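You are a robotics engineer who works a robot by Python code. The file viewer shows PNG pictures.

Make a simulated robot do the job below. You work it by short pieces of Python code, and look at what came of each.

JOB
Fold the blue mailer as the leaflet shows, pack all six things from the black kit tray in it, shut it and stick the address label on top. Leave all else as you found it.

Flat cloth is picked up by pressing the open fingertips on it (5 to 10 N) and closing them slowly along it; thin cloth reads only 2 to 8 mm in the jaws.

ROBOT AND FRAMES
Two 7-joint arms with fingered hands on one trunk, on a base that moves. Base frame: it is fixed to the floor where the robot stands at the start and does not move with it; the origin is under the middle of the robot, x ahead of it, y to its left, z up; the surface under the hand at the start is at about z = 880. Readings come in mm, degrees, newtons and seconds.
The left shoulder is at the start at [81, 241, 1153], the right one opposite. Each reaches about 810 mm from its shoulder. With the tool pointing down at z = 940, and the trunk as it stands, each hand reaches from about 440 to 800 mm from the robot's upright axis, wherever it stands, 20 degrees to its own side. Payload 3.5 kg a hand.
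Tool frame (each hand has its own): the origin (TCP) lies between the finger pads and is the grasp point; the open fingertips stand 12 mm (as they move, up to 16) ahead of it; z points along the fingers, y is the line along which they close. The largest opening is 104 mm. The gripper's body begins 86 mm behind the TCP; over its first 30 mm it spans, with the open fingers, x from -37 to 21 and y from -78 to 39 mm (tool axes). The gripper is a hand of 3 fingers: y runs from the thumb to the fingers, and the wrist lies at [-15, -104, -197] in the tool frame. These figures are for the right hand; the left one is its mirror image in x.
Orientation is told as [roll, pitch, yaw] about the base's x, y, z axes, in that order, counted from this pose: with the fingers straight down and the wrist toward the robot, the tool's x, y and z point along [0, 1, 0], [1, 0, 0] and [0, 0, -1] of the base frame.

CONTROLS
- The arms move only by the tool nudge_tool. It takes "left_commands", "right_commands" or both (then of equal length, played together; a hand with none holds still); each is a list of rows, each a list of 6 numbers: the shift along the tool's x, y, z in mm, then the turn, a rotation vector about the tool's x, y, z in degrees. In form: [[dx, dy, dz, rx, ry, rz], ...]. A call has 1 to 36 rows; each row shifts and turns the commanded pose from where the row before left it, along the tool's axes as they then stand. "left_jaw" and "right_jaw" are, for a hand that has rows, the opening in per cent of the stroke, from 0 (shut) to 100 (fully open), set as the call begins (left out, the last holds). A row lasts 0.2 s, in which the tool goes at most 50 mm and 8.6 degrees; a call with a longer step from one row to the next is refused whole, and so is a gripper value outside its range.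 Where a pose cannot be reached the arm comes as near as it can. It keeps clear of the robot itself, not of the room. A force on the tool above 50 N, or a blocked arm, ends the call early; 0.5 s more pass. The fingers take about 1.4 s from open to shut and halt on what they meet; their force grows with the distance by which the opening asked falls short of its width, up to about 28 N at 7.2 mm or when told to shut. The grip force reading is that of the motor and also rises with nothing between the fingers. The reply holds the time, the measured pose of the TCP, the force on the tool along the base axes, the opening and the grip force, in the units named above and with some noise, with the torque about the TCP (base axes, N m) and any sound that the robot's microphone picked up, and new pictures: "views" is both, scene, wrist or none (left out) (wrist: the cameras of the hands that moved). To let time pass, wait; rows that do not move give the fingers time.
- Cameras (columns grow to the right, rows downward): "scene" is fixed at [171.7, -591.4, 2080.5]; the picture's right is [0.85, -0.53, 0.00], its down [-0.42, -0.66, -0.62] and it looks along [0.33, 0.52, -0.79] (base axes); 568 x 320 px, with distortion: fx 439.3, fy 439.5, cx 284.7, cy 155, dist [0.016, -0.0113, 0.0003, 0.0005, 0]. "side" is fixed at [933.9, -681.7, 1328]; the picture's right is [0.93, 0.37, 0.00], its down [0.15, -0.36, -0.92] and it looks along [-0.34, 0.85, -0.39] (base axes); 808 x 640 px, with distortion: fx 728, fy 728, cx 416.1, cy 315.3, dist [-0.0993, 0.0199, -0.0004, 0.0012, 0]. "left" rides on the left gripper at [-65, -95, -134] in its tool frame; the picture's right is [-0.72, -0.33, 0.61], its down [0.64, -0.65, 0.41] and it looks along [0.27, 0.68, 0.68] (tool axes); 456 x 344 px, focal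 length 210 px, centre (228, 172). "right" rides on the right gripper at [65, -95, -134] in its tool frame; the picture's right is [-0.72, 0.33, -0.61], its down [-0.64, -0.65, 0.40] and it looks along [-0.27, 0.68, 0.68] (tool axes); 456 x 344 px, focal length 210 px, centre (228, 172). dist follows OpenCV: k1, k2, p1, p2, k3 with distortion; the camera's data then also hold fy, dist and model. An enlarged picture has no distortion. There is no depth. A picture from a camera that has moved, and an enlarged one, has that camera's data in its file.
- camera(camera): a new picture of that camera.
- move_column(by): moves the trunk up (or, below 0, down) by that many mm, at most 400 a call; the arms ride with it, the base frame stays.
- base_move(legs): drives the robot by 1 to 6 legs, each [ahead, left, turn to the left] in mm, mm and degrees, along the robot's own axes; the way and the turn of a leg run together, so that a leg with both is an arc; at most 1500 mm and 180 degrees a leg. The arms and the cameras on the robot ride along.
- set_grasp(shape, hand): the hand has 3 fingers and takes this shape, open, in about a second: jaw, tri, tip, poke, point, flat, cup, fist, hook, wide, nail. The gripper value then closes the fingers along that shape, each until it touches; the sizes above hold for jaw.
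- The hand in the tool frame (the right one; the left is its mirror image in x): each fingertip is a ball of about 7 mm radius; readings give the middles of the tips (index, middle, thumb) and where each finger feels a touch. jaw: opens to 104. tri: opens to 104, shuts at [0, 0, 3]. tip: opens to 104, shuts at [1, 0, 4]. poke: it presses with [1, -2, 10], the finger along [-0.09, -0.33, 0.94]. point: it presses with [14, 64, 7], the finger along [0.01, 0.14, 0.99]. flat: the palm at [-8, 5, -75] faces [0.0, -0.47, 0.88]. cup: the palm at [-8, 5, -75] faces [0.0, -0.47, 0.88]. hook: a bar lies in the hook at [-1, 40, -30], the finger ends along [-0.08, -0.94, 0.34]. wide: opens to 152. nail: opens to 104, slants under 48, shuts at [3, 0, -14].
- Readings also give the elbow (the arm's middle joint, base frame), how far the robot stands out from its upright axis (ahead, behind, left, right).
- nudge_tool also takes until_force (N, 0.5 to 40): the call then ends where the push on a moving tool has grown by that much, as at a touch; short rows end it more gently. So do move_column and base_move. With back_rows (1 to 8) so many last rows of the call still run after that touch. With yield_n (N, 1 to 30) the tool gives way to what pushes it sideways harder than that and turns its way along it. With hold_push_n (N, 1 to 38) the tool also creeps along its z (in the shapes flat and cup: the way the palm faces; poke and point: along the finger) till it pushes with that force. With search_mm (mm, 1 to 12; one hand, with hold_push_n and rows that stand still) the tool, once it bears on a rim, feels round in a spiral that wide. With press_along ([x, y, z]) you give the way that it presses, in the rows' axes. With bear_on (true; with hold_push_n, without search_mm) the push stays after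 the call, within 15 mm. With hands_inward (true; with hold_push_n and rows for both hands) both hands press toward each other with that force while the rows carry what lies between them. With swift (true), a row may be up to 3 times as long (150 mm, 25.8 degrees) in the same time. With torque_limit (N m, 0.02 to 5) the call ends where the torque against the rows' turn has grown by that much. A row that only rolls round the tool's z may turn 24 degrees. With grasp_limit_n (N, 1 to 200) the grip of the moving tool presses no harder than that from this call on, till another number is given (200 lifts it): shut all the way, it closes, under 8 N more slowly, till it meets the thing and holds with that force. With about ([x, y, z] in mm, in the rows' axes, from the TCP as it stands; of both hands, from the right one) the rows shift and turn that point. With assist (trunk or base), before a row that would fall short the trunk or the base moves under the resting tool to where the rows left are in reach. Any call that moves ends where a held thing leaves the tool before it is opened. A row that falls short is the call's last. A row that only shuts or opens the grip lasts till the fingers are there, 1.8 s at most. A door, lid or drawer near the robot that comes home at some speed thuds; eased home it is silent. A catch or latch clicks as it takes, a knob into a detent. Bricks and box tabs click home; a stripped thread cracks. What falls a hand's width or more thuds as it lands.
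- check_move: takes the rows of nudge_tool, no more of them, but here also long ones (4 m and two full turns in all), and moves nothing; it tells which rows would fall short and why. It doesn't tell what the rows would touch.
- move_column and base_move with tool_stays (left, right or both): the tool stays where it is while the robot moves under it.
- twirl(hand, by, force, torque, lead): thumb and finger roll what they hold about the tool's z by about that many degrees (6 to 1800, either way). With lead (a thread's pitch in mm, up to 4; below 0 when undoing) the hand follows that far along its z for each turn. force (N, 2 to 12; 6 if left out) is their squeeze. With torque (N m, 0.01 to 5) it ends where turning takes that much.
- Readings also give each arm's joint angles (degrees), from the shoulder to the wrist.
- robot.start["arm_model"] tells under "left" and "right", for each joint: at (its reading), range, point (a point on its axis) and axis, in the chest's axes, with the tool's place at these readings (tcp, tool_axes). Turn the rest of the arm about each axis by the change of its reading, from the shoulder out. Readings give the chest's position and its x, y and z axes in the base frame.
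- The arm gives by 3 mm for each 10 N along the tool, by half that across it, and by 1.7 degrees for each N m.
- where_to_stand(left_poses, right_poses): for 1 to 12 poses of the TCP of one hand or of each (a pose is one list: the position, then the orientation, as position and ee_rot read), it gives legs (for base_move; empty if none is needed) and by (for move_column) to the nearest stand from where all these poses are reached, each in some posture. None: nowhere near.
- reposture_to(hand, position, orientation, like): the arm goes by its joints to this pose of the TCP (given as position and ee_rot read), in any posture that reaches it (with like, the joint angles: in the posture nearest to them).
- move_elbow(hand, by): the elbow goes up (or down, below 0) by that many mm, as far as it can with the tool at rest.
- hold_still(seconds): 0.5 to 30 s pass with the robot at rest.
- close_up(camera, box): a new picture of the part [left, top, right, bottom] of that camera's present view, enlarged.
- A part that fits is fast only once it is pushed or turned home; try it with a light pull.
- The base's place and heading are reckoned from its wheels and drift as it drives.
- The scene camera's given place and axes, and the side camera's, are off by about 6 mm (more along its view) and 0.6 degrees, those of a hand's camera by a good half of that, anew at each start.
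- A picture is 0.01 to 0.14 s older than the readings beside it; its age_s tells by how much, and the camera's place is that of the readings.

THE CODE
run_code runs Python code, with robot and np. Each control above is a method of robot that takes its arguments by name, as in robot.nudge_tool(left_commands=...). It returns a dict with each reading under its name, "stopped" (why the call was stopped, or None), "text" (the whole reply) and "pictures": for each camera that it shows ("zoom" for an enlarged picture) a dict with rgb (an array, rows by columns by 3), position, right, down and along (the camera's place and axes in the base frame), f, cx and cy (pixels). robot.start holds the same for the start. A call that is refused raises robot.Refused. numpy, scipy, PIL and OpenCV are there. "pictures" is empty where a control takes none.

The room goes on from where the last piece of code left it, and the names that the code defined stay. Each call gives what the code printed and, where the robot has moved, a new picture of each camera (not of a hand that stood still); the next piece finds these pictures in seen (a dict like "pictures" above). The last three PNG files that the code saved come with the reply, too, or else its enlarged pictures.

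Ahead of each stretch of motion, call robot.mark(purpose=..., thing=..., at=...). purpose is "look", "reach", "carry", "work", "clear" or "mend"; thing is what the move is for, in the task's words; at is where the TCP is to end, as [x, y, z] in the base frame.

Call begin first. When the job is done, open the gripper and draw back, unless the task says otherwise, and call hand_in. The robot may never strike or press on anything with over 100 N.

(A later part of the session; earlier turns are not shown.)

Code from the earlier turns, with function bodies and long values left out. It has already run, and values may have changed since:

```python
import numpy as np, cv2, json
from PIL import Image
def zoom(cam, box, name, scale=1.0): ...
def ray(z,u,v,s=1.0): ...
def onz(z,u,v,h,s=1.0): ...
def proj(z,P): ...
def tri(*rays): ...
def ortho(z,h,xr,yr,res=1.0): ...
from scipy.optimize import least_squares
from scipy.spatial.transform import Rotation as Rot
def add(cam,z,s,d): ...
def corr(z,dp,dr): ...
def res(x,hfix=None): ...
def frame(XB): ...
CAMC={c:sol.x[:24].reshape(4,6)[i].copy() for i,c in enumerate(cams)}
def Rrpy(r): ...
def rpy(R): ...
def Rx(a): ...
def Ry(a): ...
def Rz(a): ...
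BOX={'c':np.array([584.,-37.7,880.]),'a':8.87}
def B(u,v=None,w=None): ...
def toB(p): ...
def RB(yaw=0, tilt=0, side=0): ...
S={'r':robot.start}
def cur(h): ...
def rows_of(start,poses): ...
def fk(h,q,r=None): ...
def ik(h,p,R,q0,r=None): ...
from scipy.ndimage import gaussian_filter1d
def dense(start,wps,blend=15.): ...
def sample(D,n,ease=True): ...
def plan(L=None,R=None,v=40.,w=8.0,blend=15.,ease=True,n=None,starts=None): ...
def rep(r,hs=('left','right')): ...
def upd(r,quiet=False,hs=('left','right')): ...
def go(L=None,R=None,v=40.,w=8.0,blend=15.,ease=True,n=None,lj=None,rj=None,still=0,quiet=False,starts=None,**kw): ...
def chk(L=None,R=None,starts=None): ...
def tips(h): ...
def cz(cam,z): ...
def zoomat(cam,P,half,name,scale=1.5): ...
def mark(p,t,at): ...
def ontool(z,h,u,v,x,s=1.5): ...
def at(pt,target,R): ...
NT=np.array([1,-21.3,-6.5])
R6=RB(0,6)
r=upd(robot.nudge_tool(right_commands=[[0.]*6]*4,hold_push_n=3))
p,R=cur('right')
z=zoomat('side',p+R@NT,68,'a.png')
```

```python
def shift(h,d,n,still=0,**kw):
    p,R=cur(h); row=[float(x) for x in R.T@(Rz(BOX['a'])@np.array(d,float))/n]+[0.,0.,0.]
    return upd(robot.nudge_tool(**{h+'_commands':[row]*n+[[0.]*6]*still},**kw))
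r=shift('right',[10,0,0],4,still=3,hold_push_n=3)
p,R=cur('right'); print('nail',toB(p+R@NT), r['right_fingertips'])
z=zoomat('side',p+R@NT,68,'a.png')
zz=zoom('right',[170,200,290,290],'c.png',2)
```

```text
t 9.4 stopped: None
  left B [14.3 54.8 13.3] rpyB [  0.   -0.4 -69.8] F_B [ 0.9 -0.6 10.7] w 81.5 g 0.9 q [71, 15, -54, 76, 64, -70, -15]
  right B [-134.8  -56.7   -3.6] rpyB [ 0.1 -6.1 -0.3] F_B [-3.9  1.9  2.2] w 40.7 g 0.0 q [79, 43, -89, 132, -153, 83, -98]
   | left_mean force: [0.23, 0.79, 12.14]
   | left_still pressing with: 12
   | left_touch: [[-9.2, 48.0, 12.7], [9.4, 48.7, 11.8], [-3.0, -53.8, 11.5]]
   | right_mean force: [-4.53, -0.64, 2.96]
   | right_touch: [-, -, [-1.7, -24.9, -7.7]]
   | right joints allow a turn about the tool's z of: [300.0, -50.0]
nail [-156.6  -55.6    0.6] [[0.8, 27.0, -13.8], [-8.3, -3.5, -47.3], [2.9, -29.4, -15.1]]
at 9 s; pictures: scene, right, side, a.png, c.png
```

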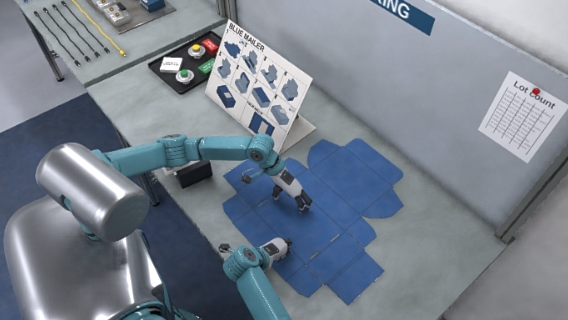

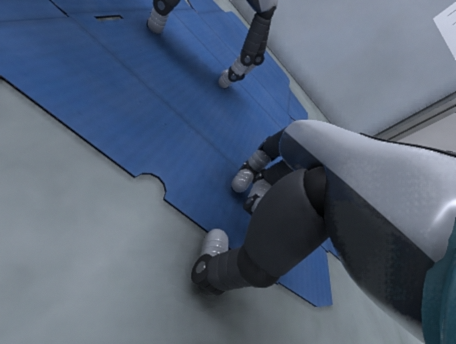

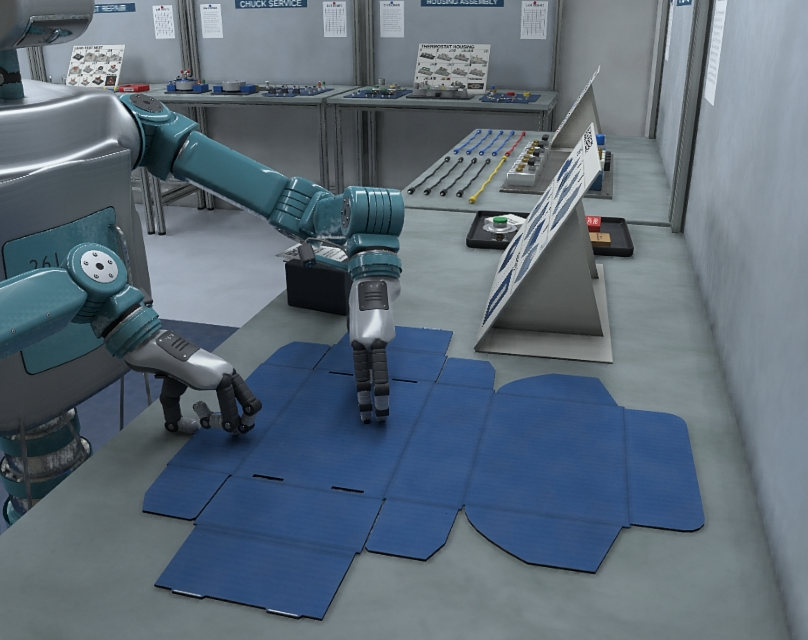

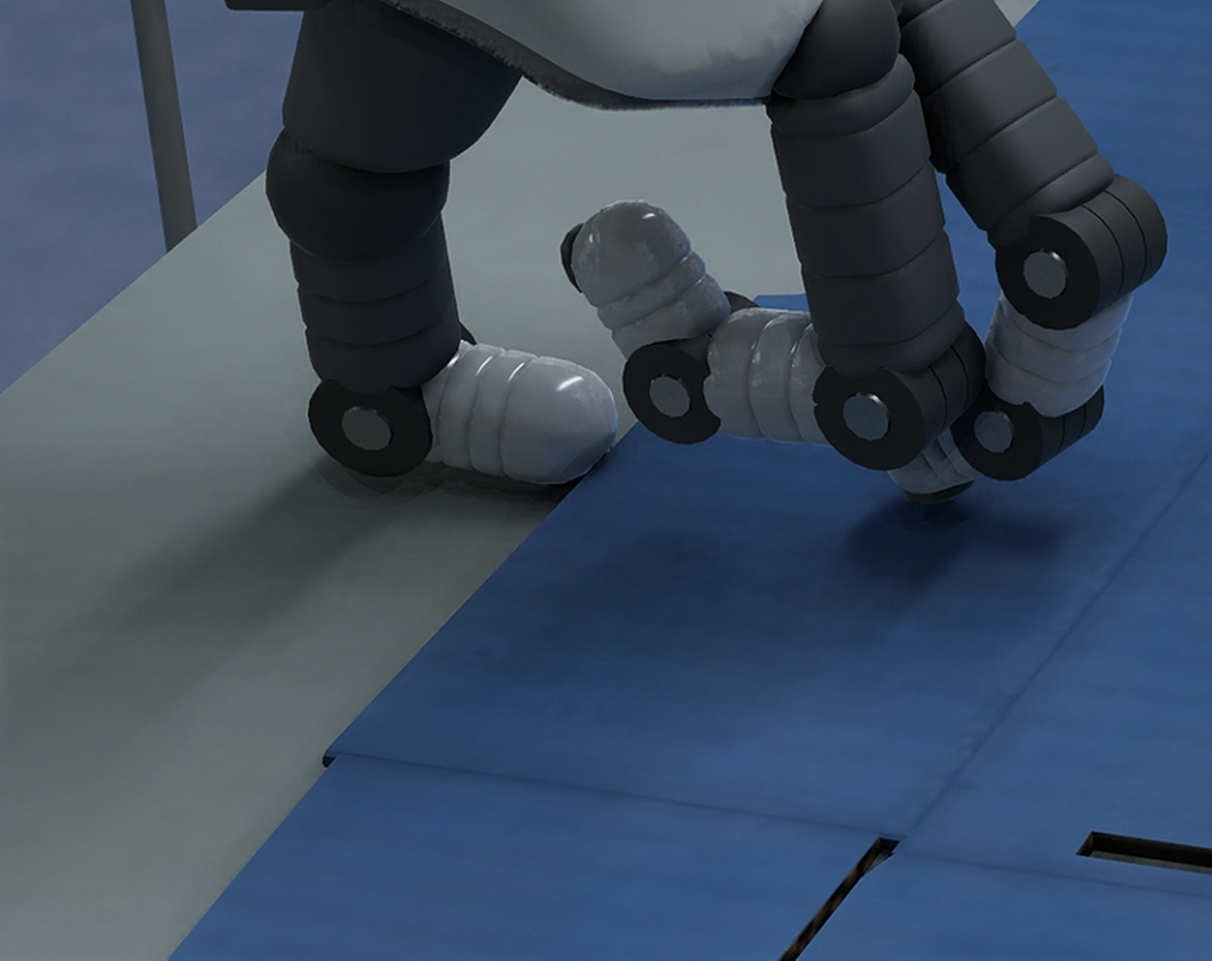

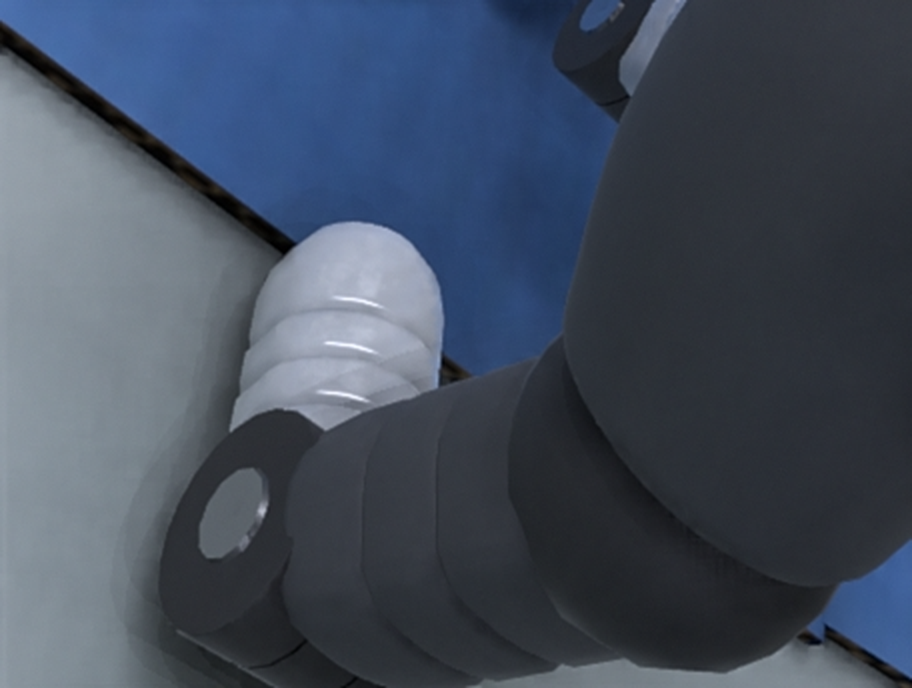

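```python
def arcF(th,r,v=-55.6): return B(-82-r*np.cos(np.radians(th)),v,2+r*np.sin(np.radians(th)))
mark('work','blue mailer, front wall',at(NT,arcF(20,74),R6)[0])
r=go(R=[at(NT,arcF(t,74.2),R6) for t in (3,7,11,15,20)],v=6,blend=0,still=3)
p,R=cur('right'); print('nail',toB(p+R@NT), r['right_fingertips'])
z=zoomat('side',p+R@NT,68,'a.png')
```

```text
t 11.4 stopped: None
  right B [-129.4  -56.9   21.8] rpyB [-0.  -6.2  0.2] F_B [-0.6 -0.1  0.1] w 40.3 g 0.1 q [82, 43, -86, 132, -148, 84, -99]
   | left_mean force: [1.14, -0.41, 11.59]
   | left_still pressing with: 12
   | left_touch: [-, [9.3, 47.5, 11.2], [-2.5, -53.6, 11.4]]
   | right_mean force: [-0.38, -0.06, -0.25]
   | right joints allow a turn about the tool's z of: [290.0, -50.0]
nail [-151.3  -56.    26. ] [[0.8, 27.0, -13.8], [-8.3, -3.5, -47.3], [2.4, -27.5, -15.8]]
at 11 s; pictures: scene, right, side, a.png
```

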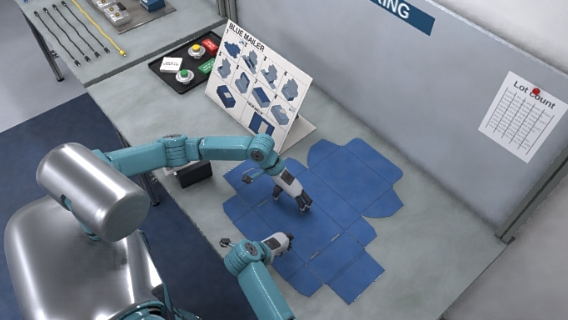

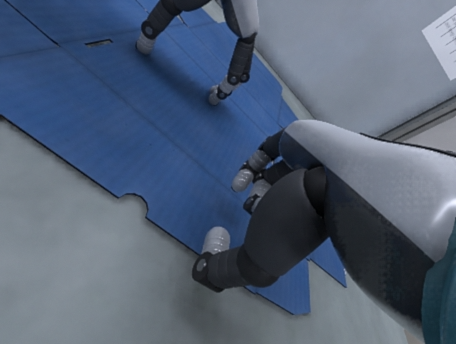

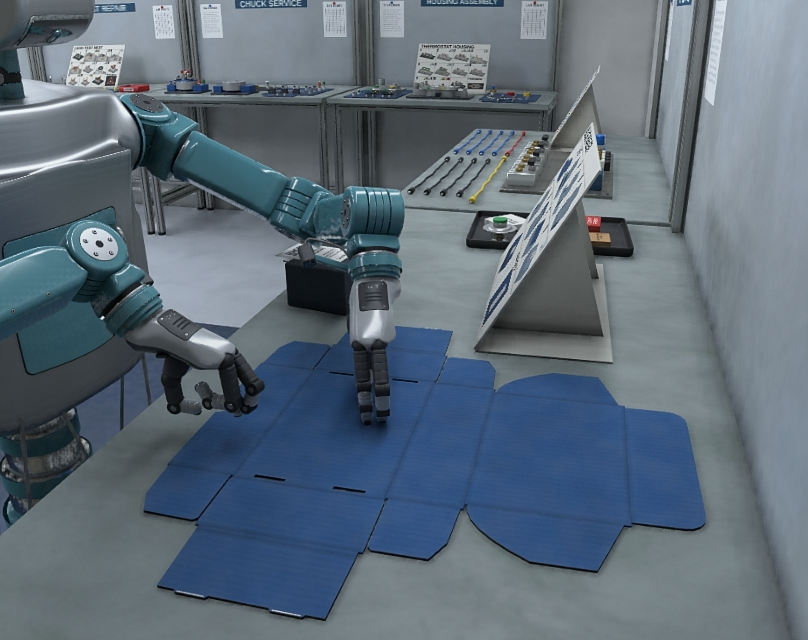

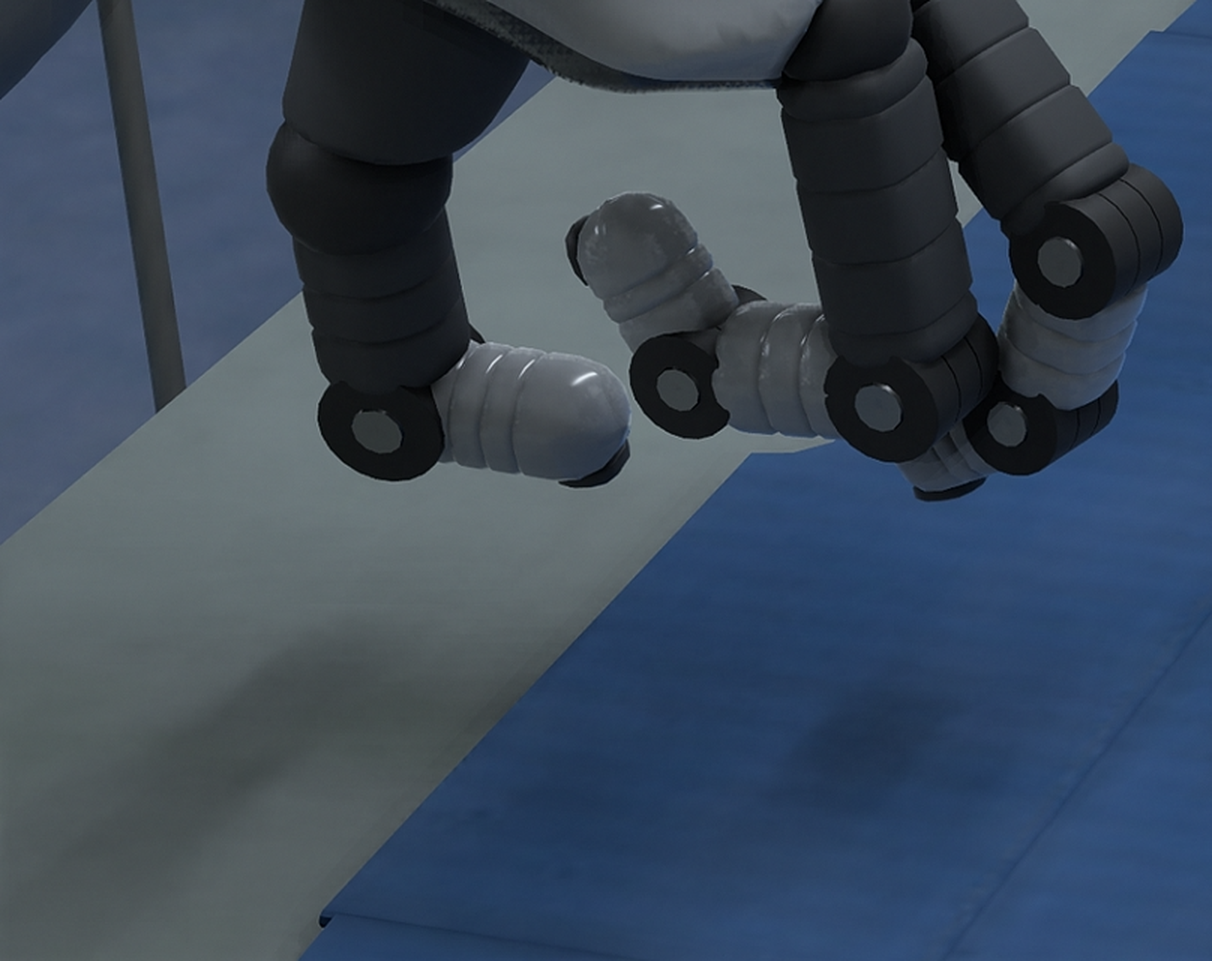

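```python
HU,HV=82.5,124.5
def panels():
    Pn={}
    # name: (parent, hinge point, hinge axis (positive = folds up), polygon)
    Pn['base']=(None,None,None,[(-HU,-HV),(HU,-HV),(HU,HV),(-HU,HV)])
    Pn['front']=('base',(-HU,0),(0,1,0),[(-HU,-123),(-159.3,-123),(-159.3,-11.5),(-150,-7),(-150,7),(-159.3,11.5),(-159.3,123),(-HU,123)])
    Pn['back']=('base',(HU,0),(0,-1,0),[(HU,-123),(161.5,-123),(161.5,123),(HU,123)])
    Pn['lid']=('back',(161.5,0),(0,-1,0),[(161.5,-115),(320,-115),(320,115),(161.5,115)])
    Pn['tuck']=('lid',(320,0),(0,-1,0),[(320,-111),(372,-111),(385,-105),(390,-92),(390,92),(385,105),(372,111),(320,111)])
    for s,n in((1,'L'),(-1,'R')):
        Pn['eF'+n]=('front',(0,s*122.5),(s,0,0),[(-86,s*122.5),(-86,s*196),(-90,s*200),(-141,s*200),(-158,s*178),(-158,s*122.5)])
        Pn['eB'+n]=('back',(0,s*122.5),(s,0,0),[(86,s*122.5),(86,s*196),(90,s*200),(141,s*200),(158,s*178),(158,s*122.5)])
        Pn['w'+n]=('lid',(0,s*115),(s,0,0),[(164,s*115),(168,s*129),(180,s*147),(200,s*166),(229.5,s*184),(288,s*184),(311,s*115)])
        Pn['o'+n]=('base',(0,s*HV),(s,0,0),[(-82.7,s*HV),(-82.7,s*204),(82.7,s*204),(82.7,s*HV)])
        Pn['b'+n]=('o'+n,(0,s*204),(s,0,0),[(-77,s*204),(-76,s*212),(76,s*212),(77,s*204)])
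        Pn['i'+n]=('b'+n,(0,s*212),(s,0,0),[(-76,s*212),(-75.3,s*287),(-59,s*287),(-57,s*291),(-29,s*291),(-27,s*287),(27,s*287),(29,s*291),(57,s*291),(59,s*287),(75.3,s*287),(76,s*212)])
    return Pn
PN=panels(); ANG={k:0. for k in PN}; HW=1.5
def xf(name,A=None):
    A=A or ANG; par,hp,ax,_=PN[name]
    if par is None: return np.eye(3),np.zeros(3)
    Rp,tp=xf(par,A); p=np.array([hp[0],hp[1],HW]); Ri=Rot.from_rotvec(np.array(ax,float)*np.radians(A[name])).as_matrix()
    return Rp@Ri, tp+Rp@(p-Ri@p)
def pt(name,u,v,w=3.,A=None):
    R,t=xf(name,A); return R@np.array([u,v,w],float)+t
def poly(name,w=3.,A=None):
    R,t=xf(name,A); return np.array([[a,b,w] for a,b in PN[name][3]])@R.T+t
def overlay(z,name,scale=1.5,only=None,A=None,w=3.):
    im=np.array(Image.fromarray(z['rgb']).resize((int(z['rgb'].shape[1]*scale),int(z['rgb'].shape[0]*scale)),Image.LANCZOS))
    for k in (only or PN):
        Pw=B(poly(k,w,A))
        if ((Pw-z['position'])@z['along']).min()<20: continue
        uv=(proj(z,Pw)+0.5)*scale-0.5
        cv2.polylines(im,[np.round(uv*16).astype(np.int32)],True,(255,220,0),1,cv2.LINE_AA,4)
    Image.fromarray(im).save(name)
def snap(cam,box=None):
    z=robot.close_up(camera=cam,box=box)['pictures']['zoom'] if box else robot.camera(camera=cam)['pictures'][cam]
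    return cz(cam,z)
def blue(z):
    a=z['rgb'].astype(np.float32); return np.clip(((a[...,2]-a[...,0])/(a[...,2]+a[...,0]+20)-0.08)/0.18,0,1)
ZREF=cz('side',robot.start['pictures']['side'])
def flatpose(z,regions):
    # rigid fit of the flat parts (regions in the box frame at the start) against the start picture
    G=np.vstack([np.stack(np.meshgrid(np.arange(a,b,1.5),np.arange(c,d,1.5),[3.]),-1).reshape(-1,3) for a,b,c,d in regions])
    def samp(zz,im,P):
        from scipy.ndimage import map_coordinates
        uv=proj(zz,P); return map_coordinates(im,[uv[:,1],uv[:,0]],order=1,mode='nearest')
    x=np.array([BOX['c'][0],BOX['c'][1],BOX['a']])
    for sg in(5,2,1):
        ref=samp(ZREF,cv2.GaussianBlur(blue(ZREF),(0,0),sg),np.array([584.,-37.7,880.])+G@Rz(8.87).T); im=cv2.GaussianBlur(blue(z),(0,0),sg)
        x=least_squares(lambda x:samp(z,im,np.array([x[0],x[1],880.])+G@Rz(x[2]).T)-ref,x,loss='soft_l1',f_scale=0.2,x_scale=[1,1,0.25],diff_step=None).x
    return x
def setbox(x): BOX['c']=np.array([x[0],x[1],880.]); BOX['a']=float(x[2]); print('box',np.round(x,2).tolist())
z=snap('side'); setbox(flatpose(z,[(-100,100,-310,-205),(200,410,-200,200),(-90,90,215,300)]))
overlay(snap('side',[120,290,720,640]),'a.png')
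print(S['r']['left_fingertips'])
```

```text
box [585.14, -37.41, 9.22]
[[-6.1, 47.7, 3.9], [11.1, 47.5, 2.4], [0.6, -48.0, 3.8]]
at 11 s; pictures: a.png
```

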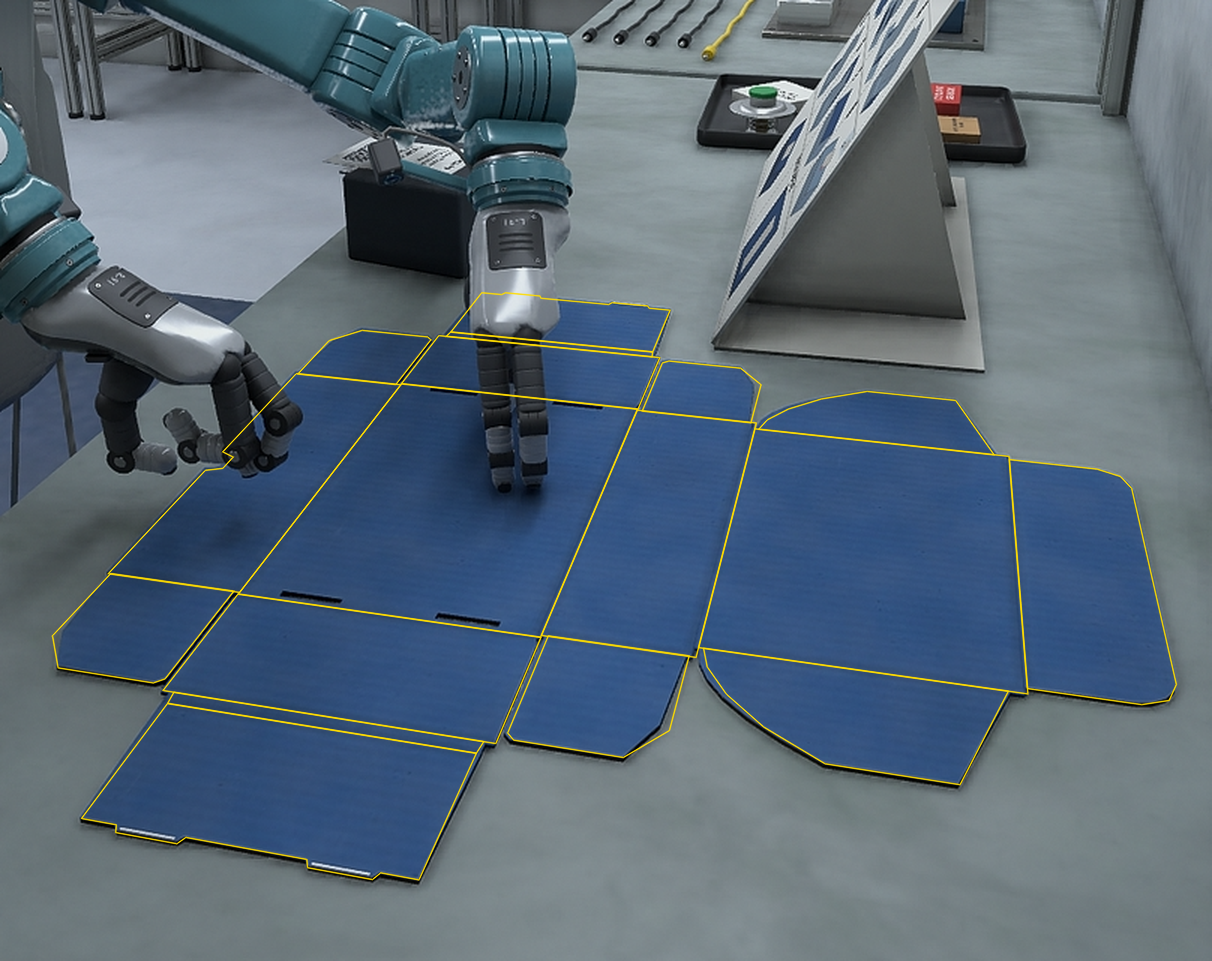

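```python
for n_,s in(('L',1),('R',-1)):
    for e,g in(('eF',-1),('eB',1)):
        a,b,c_,pl=PN[e+n_]; pl=[(g*86,s*122.5),(g*86,s*196),(g*90,s*200),(g*141,s*200),(g*155,s*178),(g*158,s*122.5)]; PN[e+n_]=(a,b,c_,pl)
mark('mend','blue mailer, front wall edge',B(-137,-45,17))
go(R=[(B(-137,-45,17),RB(0,5))],v=10,rj=52,still=1)
print(S['r']['right_fingertips'])
z=zoomat('side',cur('right')[0],68,'a.png')
```

```text
t 12.2 stopped: None
  right B [-137.4  -43.8   17.6] rpyB [-0.1 -5.1 -0.1] F_B [0.3 0.9 0.3] w 53.6 g 0.0 q [82, 41, -87, 132, -148, 86, -98]
   | left_still pressing with: 12
   | left_touch: [-, [8.5, 48.9, 11.1], [-3.1, -53.9, 10.9]]
   | right joints allow a turn about the tool's z of: [290.0, -50.0]
[[-0.4, 34.2, -10.0], [-8.3, -3.5, -47.3], [-0.3, -35.2, -11.3]]
at 12 s; pictures: scene, right, side, a.png
```

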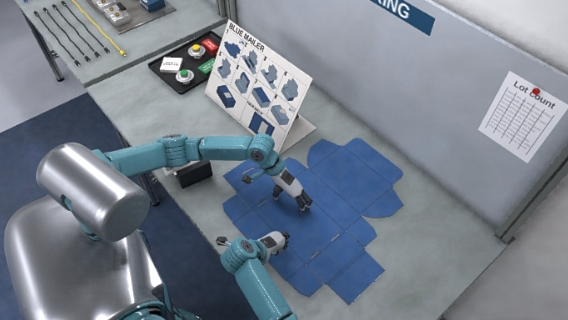

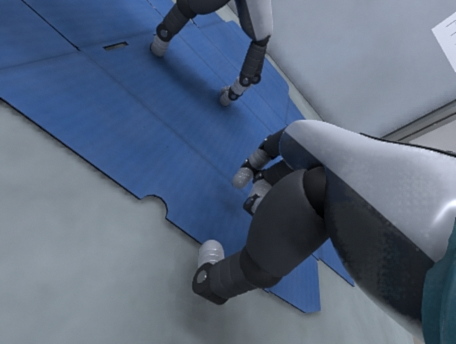

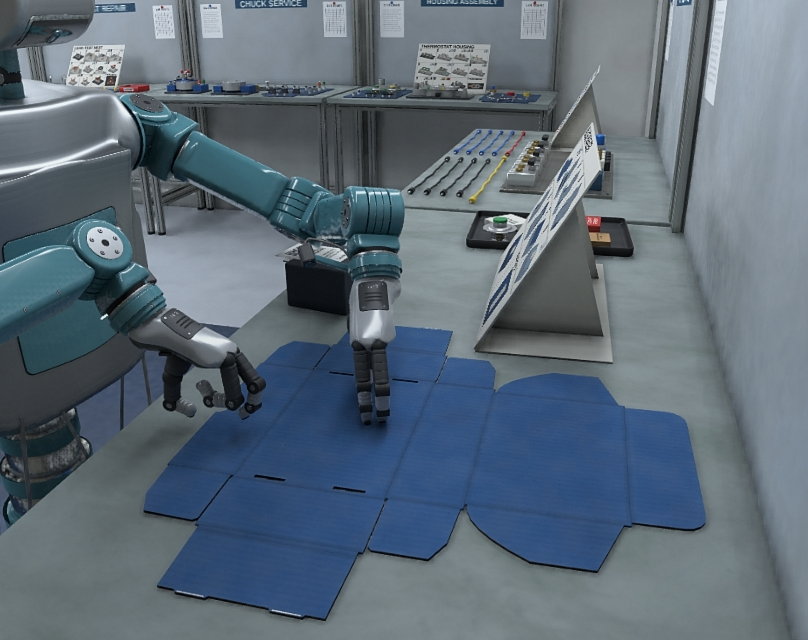

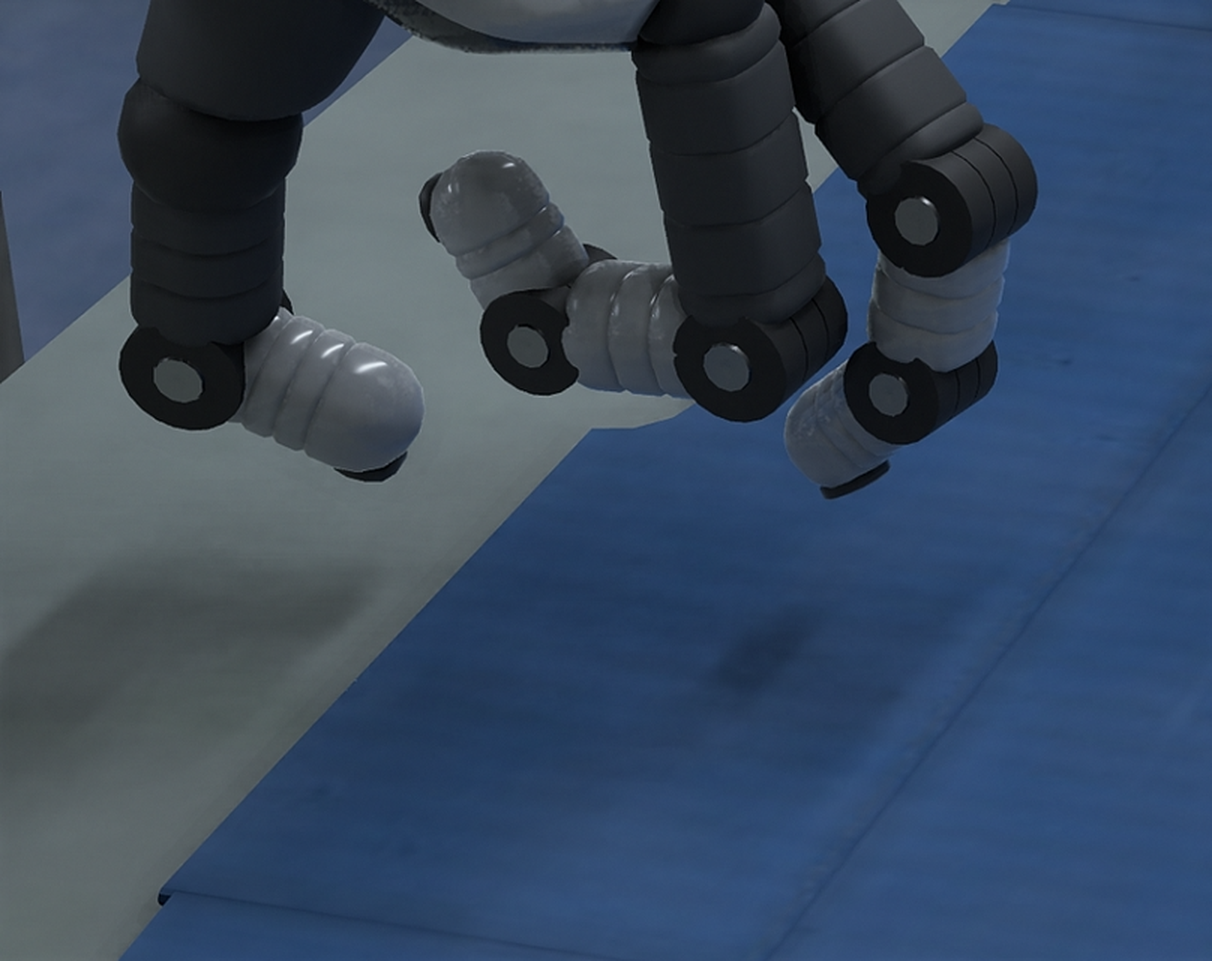

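```python
print('ball',ontool(z,'right',363,405,-0.3),'nail low',ontool(z,'right',380,480,-2),'front',ontool(z,'right',407,457,0),'idx nail',ontool(z,'right',830,497,0),'idx ball',ontool(z,'right',838,435,-0.4))
NT=np.array([0,-30.0,-2.2]); R7=RB(0,6.5)
r=upd(robot.nudge_tool(left_commands=[[0.]*6]*3,hold_push_n=22,bear_on=True),hs=['left'])
mark('reach','blue mailer, front wall edge',at(NT,B(-158,-44,0),R7)[0])
go(R=[at(NT,B(-165,-44,2),R7)],v=8)
r=upd(robot.nudge_tool(right_commands=[[0.]*6]*4,hold_push_n=4),hs=['right'])
p,R=cur('right'); print('nail',toB(p+R@NT), r['right_fingertips'])
r=shift('right',[11,0,0],5,still=3,hold_push_n=4)
p,R=cur('right'); print('nail',toB(p+R@NT), r['right_fingertips'])
z=zoomat('side',p+R@NT,68,'a.png')
zz=zoom('right',[160,210,280,300],'c.png',2)
```

```text
ball [ -0.3 -34.7 -10.5] nail low [ -2.  -33.6  -0.2] front [  0.  -30.1  -2.7] idx nail [ 0.  30.7  0.6] idx ball [-0.4 33.8 -9. ]
t 13.0 stopped: None
  left B [14.8 51.9 12.5] rpyB [  0.3  -0.4 -70. ] F_B [ 1.1 -1.1 22.7] w 82.5 g 0.8 q [71, 15, -54, 76, 64, -70, -15]
   | left_mean force: [1.23, -0.8, 17.55]
   | left_still pressing with: 22
   | left_touch: [[-8.7, 51.7, 11.5], [9.7, 48.1, 10.8], [-2.3, -54.3, 10.5]]
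   | right_mean force: [-0.08, 0.14, 0.1]
   | left joints allow a turn about the tool's z of: [50.0, -140.0]
t 14.6 stopped: None
  right B [-133.9  -44.7    2.3] rpyB [-0.  -6.3 -0. ] F_B [-0.2  0.2  0.7] w 53.7 g 0.1 q [80, 41, -88, 131, -152, 84, -98]
   | left_still pressing with: 22
   | left_touch: [[-8.7, 52.7, 10.8], [8.6, 46.4, 11.2], [-2.9, -55.8, 10.2]]
   | right_touch: [-, -, [-4.0, -30.6, -1.0]]
   | right joints allow a turn about the tool's z of: [300.0, -60.0]
t 15.7 stopped: None
  right B [-133.9  -44.5    2.2] rpyB [-0.  -6.2  0.1] F_B [ 0.4 -0.1  4.9] w 53.9 g 0.0 q [80, 41, -88, 131, -152, 84, -98]
   | left_mean force: [1.81, -0.86, 21.6]
   | left_still pressing with: 22
   | left_touch: [[-8.8, 51.6, 10.5], [8.7, 48.1, 11.1], [-2.4, -54.7, 9.4]]
   | right_mean force: [-0.8, -0.68, 3.54]
   | right_touch: [-, -, [-4.4, -31.1, -1.1]]
   | right joints allow a turn about the tool's z of: [300.0, -60.0]
nail [-164.   -44.5    1.1] [[-0.4, 34.2, -10.0], [-8.3, -3.5, -47.3], [0.4, -35.1, -10.1]]
t 17.6 stopped: None
  left B [14.5 51.9 12.5] rpyB [  0.3  -0.1 -70. ] F_B [ 2.4 -1.1 20.1] w 82.6 g 0.6 q [71, 15, -54, 76, 64, -70, -15]
  right B [-126.   -45.5    2. ] rpyB [-0.1 -5.9 -0.1] F_B [-8.3 -0.5  4.4] w 54.3 g 0.1 q [80, 40, -88, 129, -151, 84, -99]
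   | left_mean force: [2.52, -1.04, 21.08]
   | left_still pressing with: 22
   | left_touch: [[-8.9, 52.8, 10.9], [7.3, 48.4, 10.6], [-3.4, -55.6, 9.9]]
   | right_mean force: [-7.14, -2.13, 4.05]
   | right_touch: [-, -, [0.4, -33.0, -2.7]]
   | right joints allow a turn about the tool's z of: [300.0, -50.0]
nail [-156.   -45.4    1.1] [[-0.4, 34.2, -10.0], [-8.3, -3.5, -47.3], [1.1, -37.5, -10.0]]
at 18 s; pictures: scene, right, side, a.png, c.png
```

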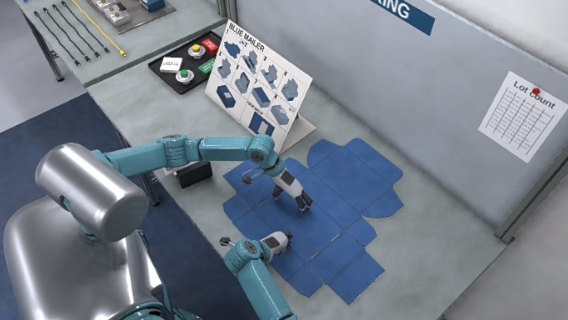

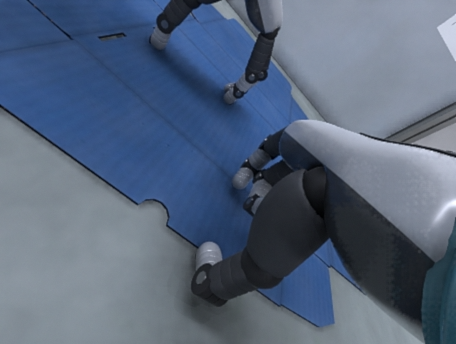

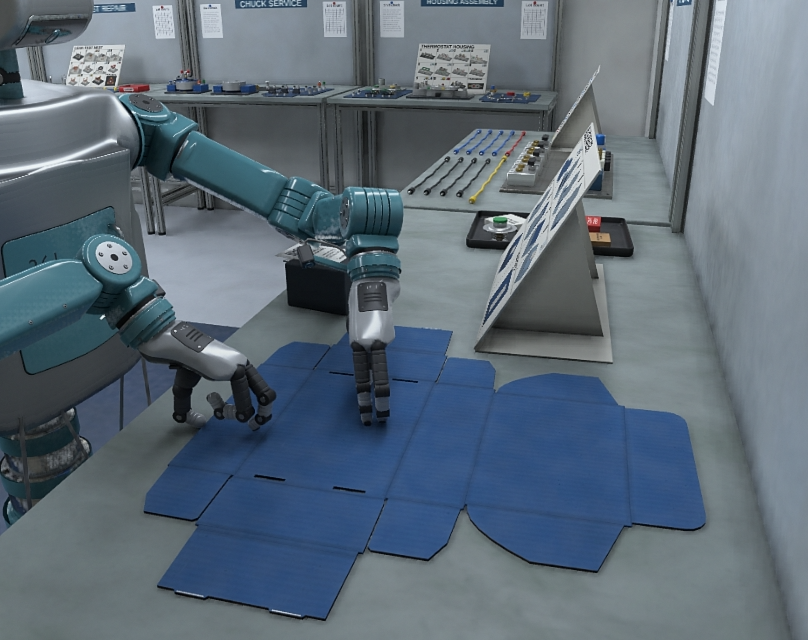

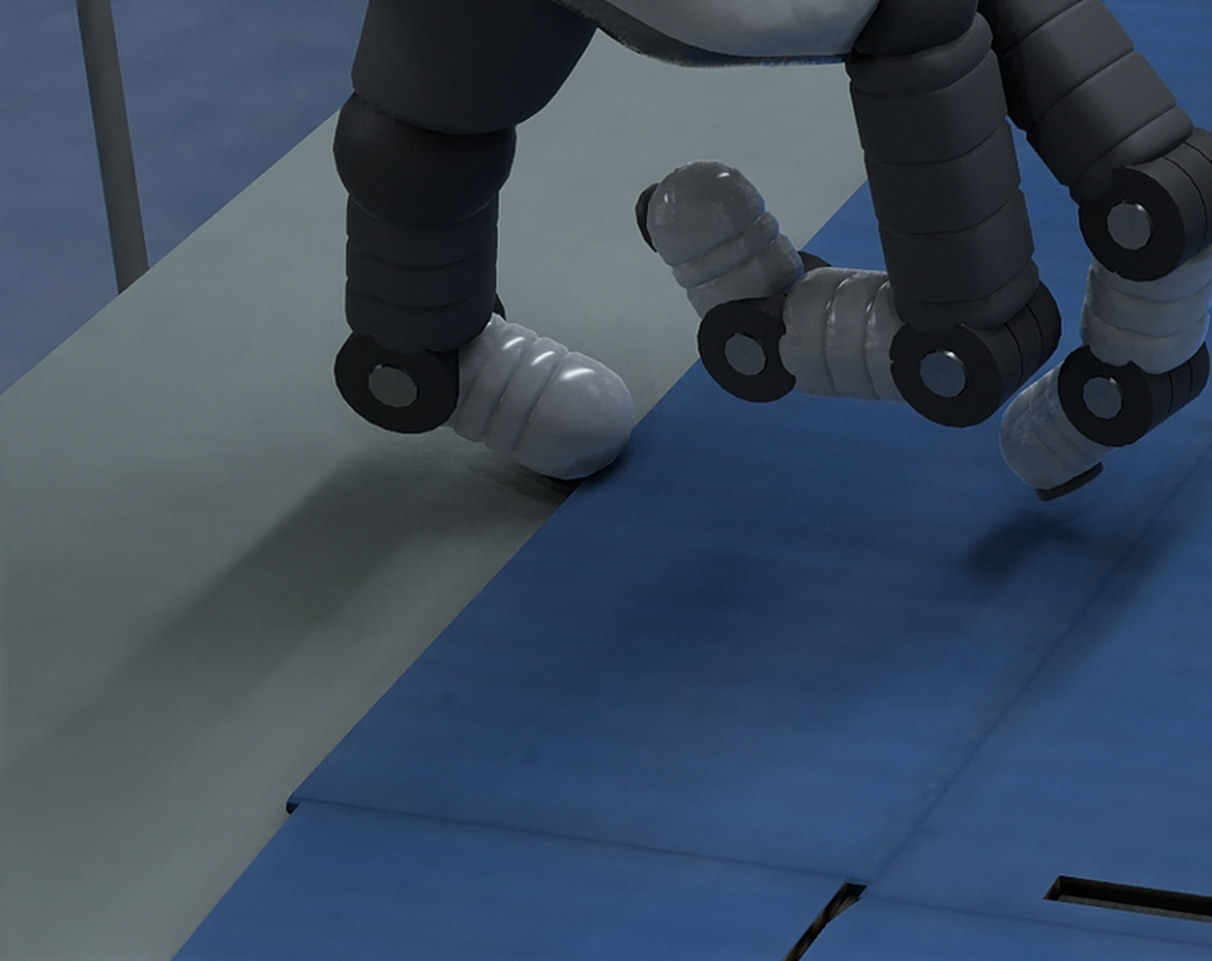

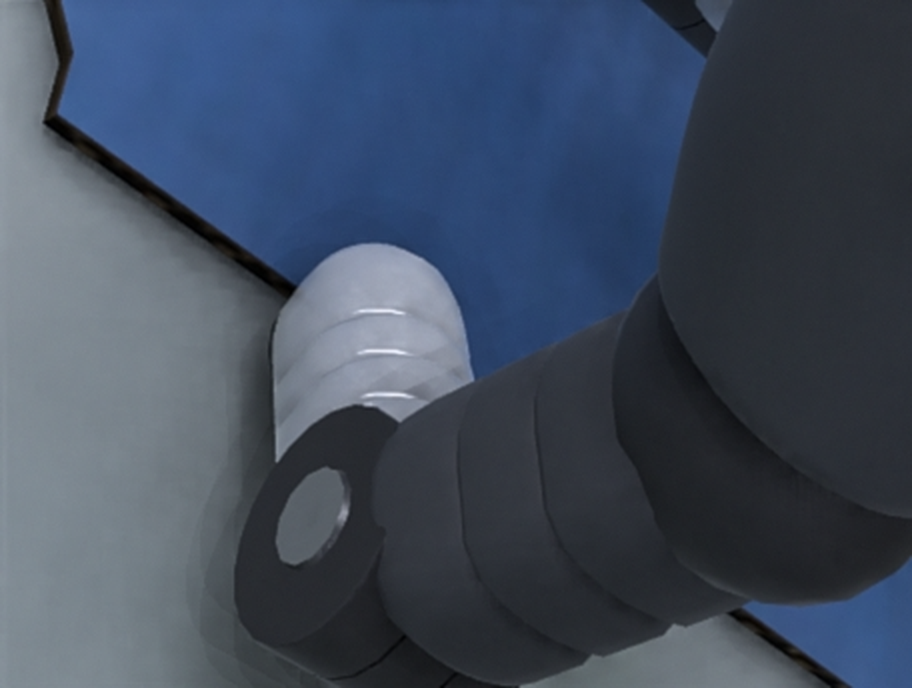

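```python
def tdir(h,d):
    p,R=cur(h); d=np.array(d,float); return [float(x) for x in R.T@(Rz(BOX['a'])@d)/np.linalg.norm(d)]
mark('work','blue mailer, front wall',cur('right')[0]+[0,0,12])
r=shift('right',[0,0,13],5,still=2,hold_push_n=7,press_along=tdir('right',[1,0,0]))
p,R=cur('right'); print('nail',toB(p+R@NT), r['right_fingertips'])
z=zoomat('side',p+R@NT,68,'a.png')
```

```text
t 19.2 stopped: None
  left B [15.  51.9 12.5] rpyB [  0.3  -0.2 -70. ] F_B [ 2.8  0.3 21.6] w 83.0 g 1.0 q [71, 15, -54, 76, 64, -70, -15]
  right B [-125.3  -45.2   14.1] rpyB [ 0.  -6.1 -0. ] F_B [-4.4 -1.3 -1.1] w 54.1 g 0.1 q [81, 40, -87, 130, -149, 84, -99]
   | left_mean force: [2.09, -0.64, 21.15]
   | left_still pressing with: 22
   | left_touch: [[-8.8, 52.3, 11.3], [8.6, 47.7, 11.0], [-3.0, -54.3, 9.9]]
   | right_mean force: [-5.14, -1.28, -1.81]
   | right_touch: [-, -, [-4.2, -32.5, -2.4]]
   | right joints allow a turn about the tool's z of: [300.0, -50.0]
nail [-155.4  -45.2   13.1] [[-0.4, 34.2, -10.0], [-8.3, -3.5, -47.3], [-0.4, -34.9, -10.4]]
at 19 s; pictures: scene, right, side, a.png
```

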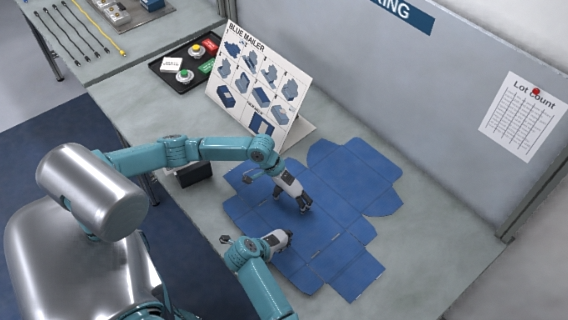

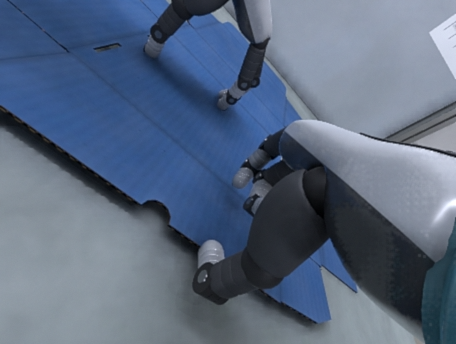

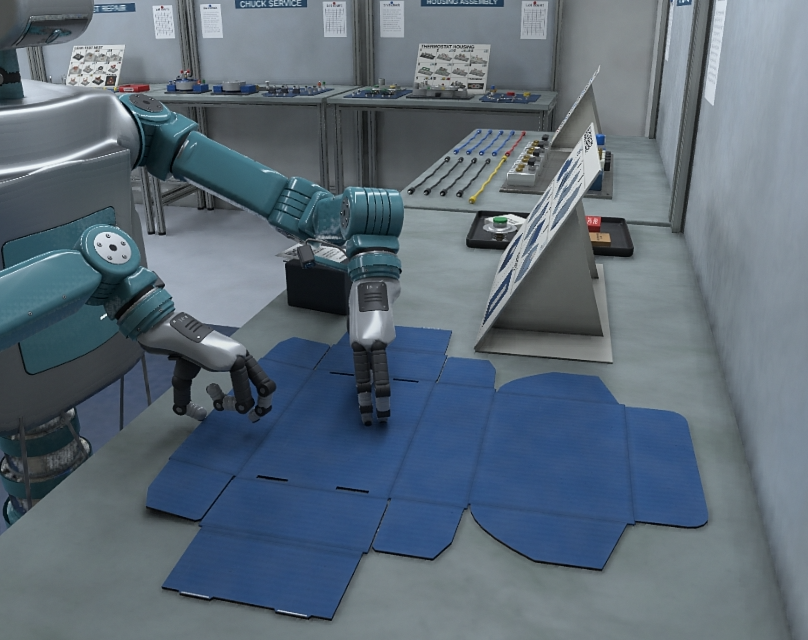

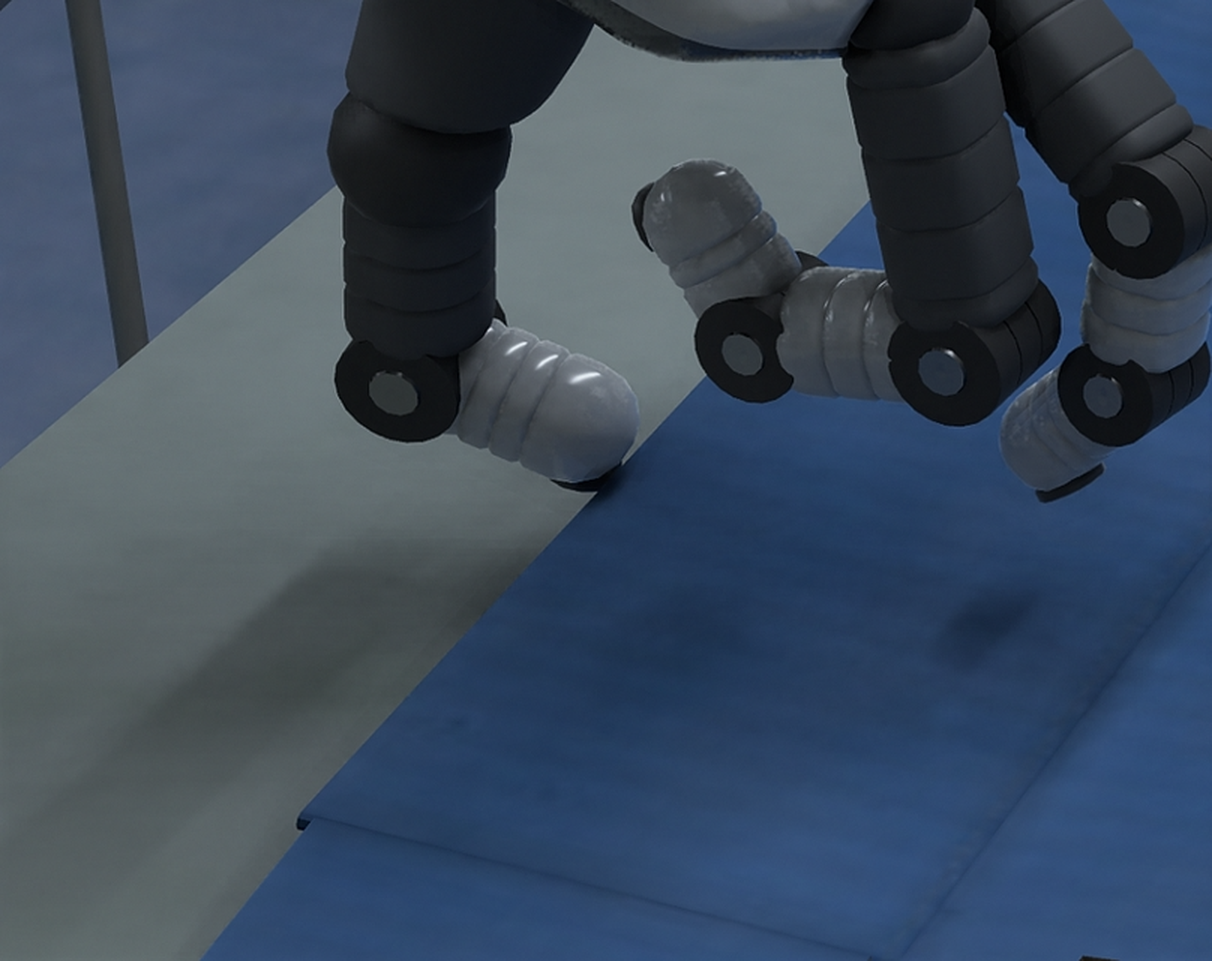

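```python
z=snap('side'); setbox(flatpose(z,[(-100,100,-310,-215),(200,410,-200,200),(-60,90,215,300)]))
p,R=cur('right'); n0=toB(p+R@NT); print(n0)
r0=np.hypot(n0[0]+82.5,n0[2]-1.5); t0=np.degrees(np.arctan2(n0[2]-1.5,-(n0[0]+82.5))); print(r0,t0)
def arcF(th,r,v): return B(-82.5-r*np.cos(np.radians(th)),v,1.5+r*np.sin(np.radians(th)))
mark('work','blue mailer, front wall',at(NT,arcF(32,r0,n0[1]),R)[0])
r=go(R=[at(NT,arcF(t,r0,n0[1]),R) for t in np.linspace(t0+3,32,6)],v=6,blend=0,still=2,hold_push_n=8,press_along=tdir('right',[1,0,-0.38]))
p,R=cur('right'); print('nail',toB(p+R@NT), r['right_fingertips'])
z=zoomat('side',p+R@NT,68,'a.png')
```

```text
box [587.02, -36.49, 9.74]
[-157.8  -44.4   13.1]
76.16657228363275 8.7598217192861
t 21.6 stopped: None
  right B [-101.7  -43.9   40.8] rpyB [ 0.1 -6.3 -0.6] F_B [ 0.2  0.1 -1. ] w 53.5 g 0.0 q [85, 39, -84, 126, -144, 84, -102]
   | left_mean force: [2.24, -0.73, 21.84]
   | left_still pressing with: 22
   | left_touch: [[-9.0, 51.4, 10.4], [8.1, 48.4, 10.4], [-2.9, -54.9, 9.9]]
   | right_mean force: [0.15, -0.01, -0.12]
   | right joints allow a turn about the tool's z of: [300.0, -50.0]
nail [-131.8  -43.6   39.7] [[-0.4, 34.2, -10.0], [-8.3, -3.5, -47.3], [1.1, -34.3, -9.5]]
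at 22 s; pictures: scene, right, side, a.png
```

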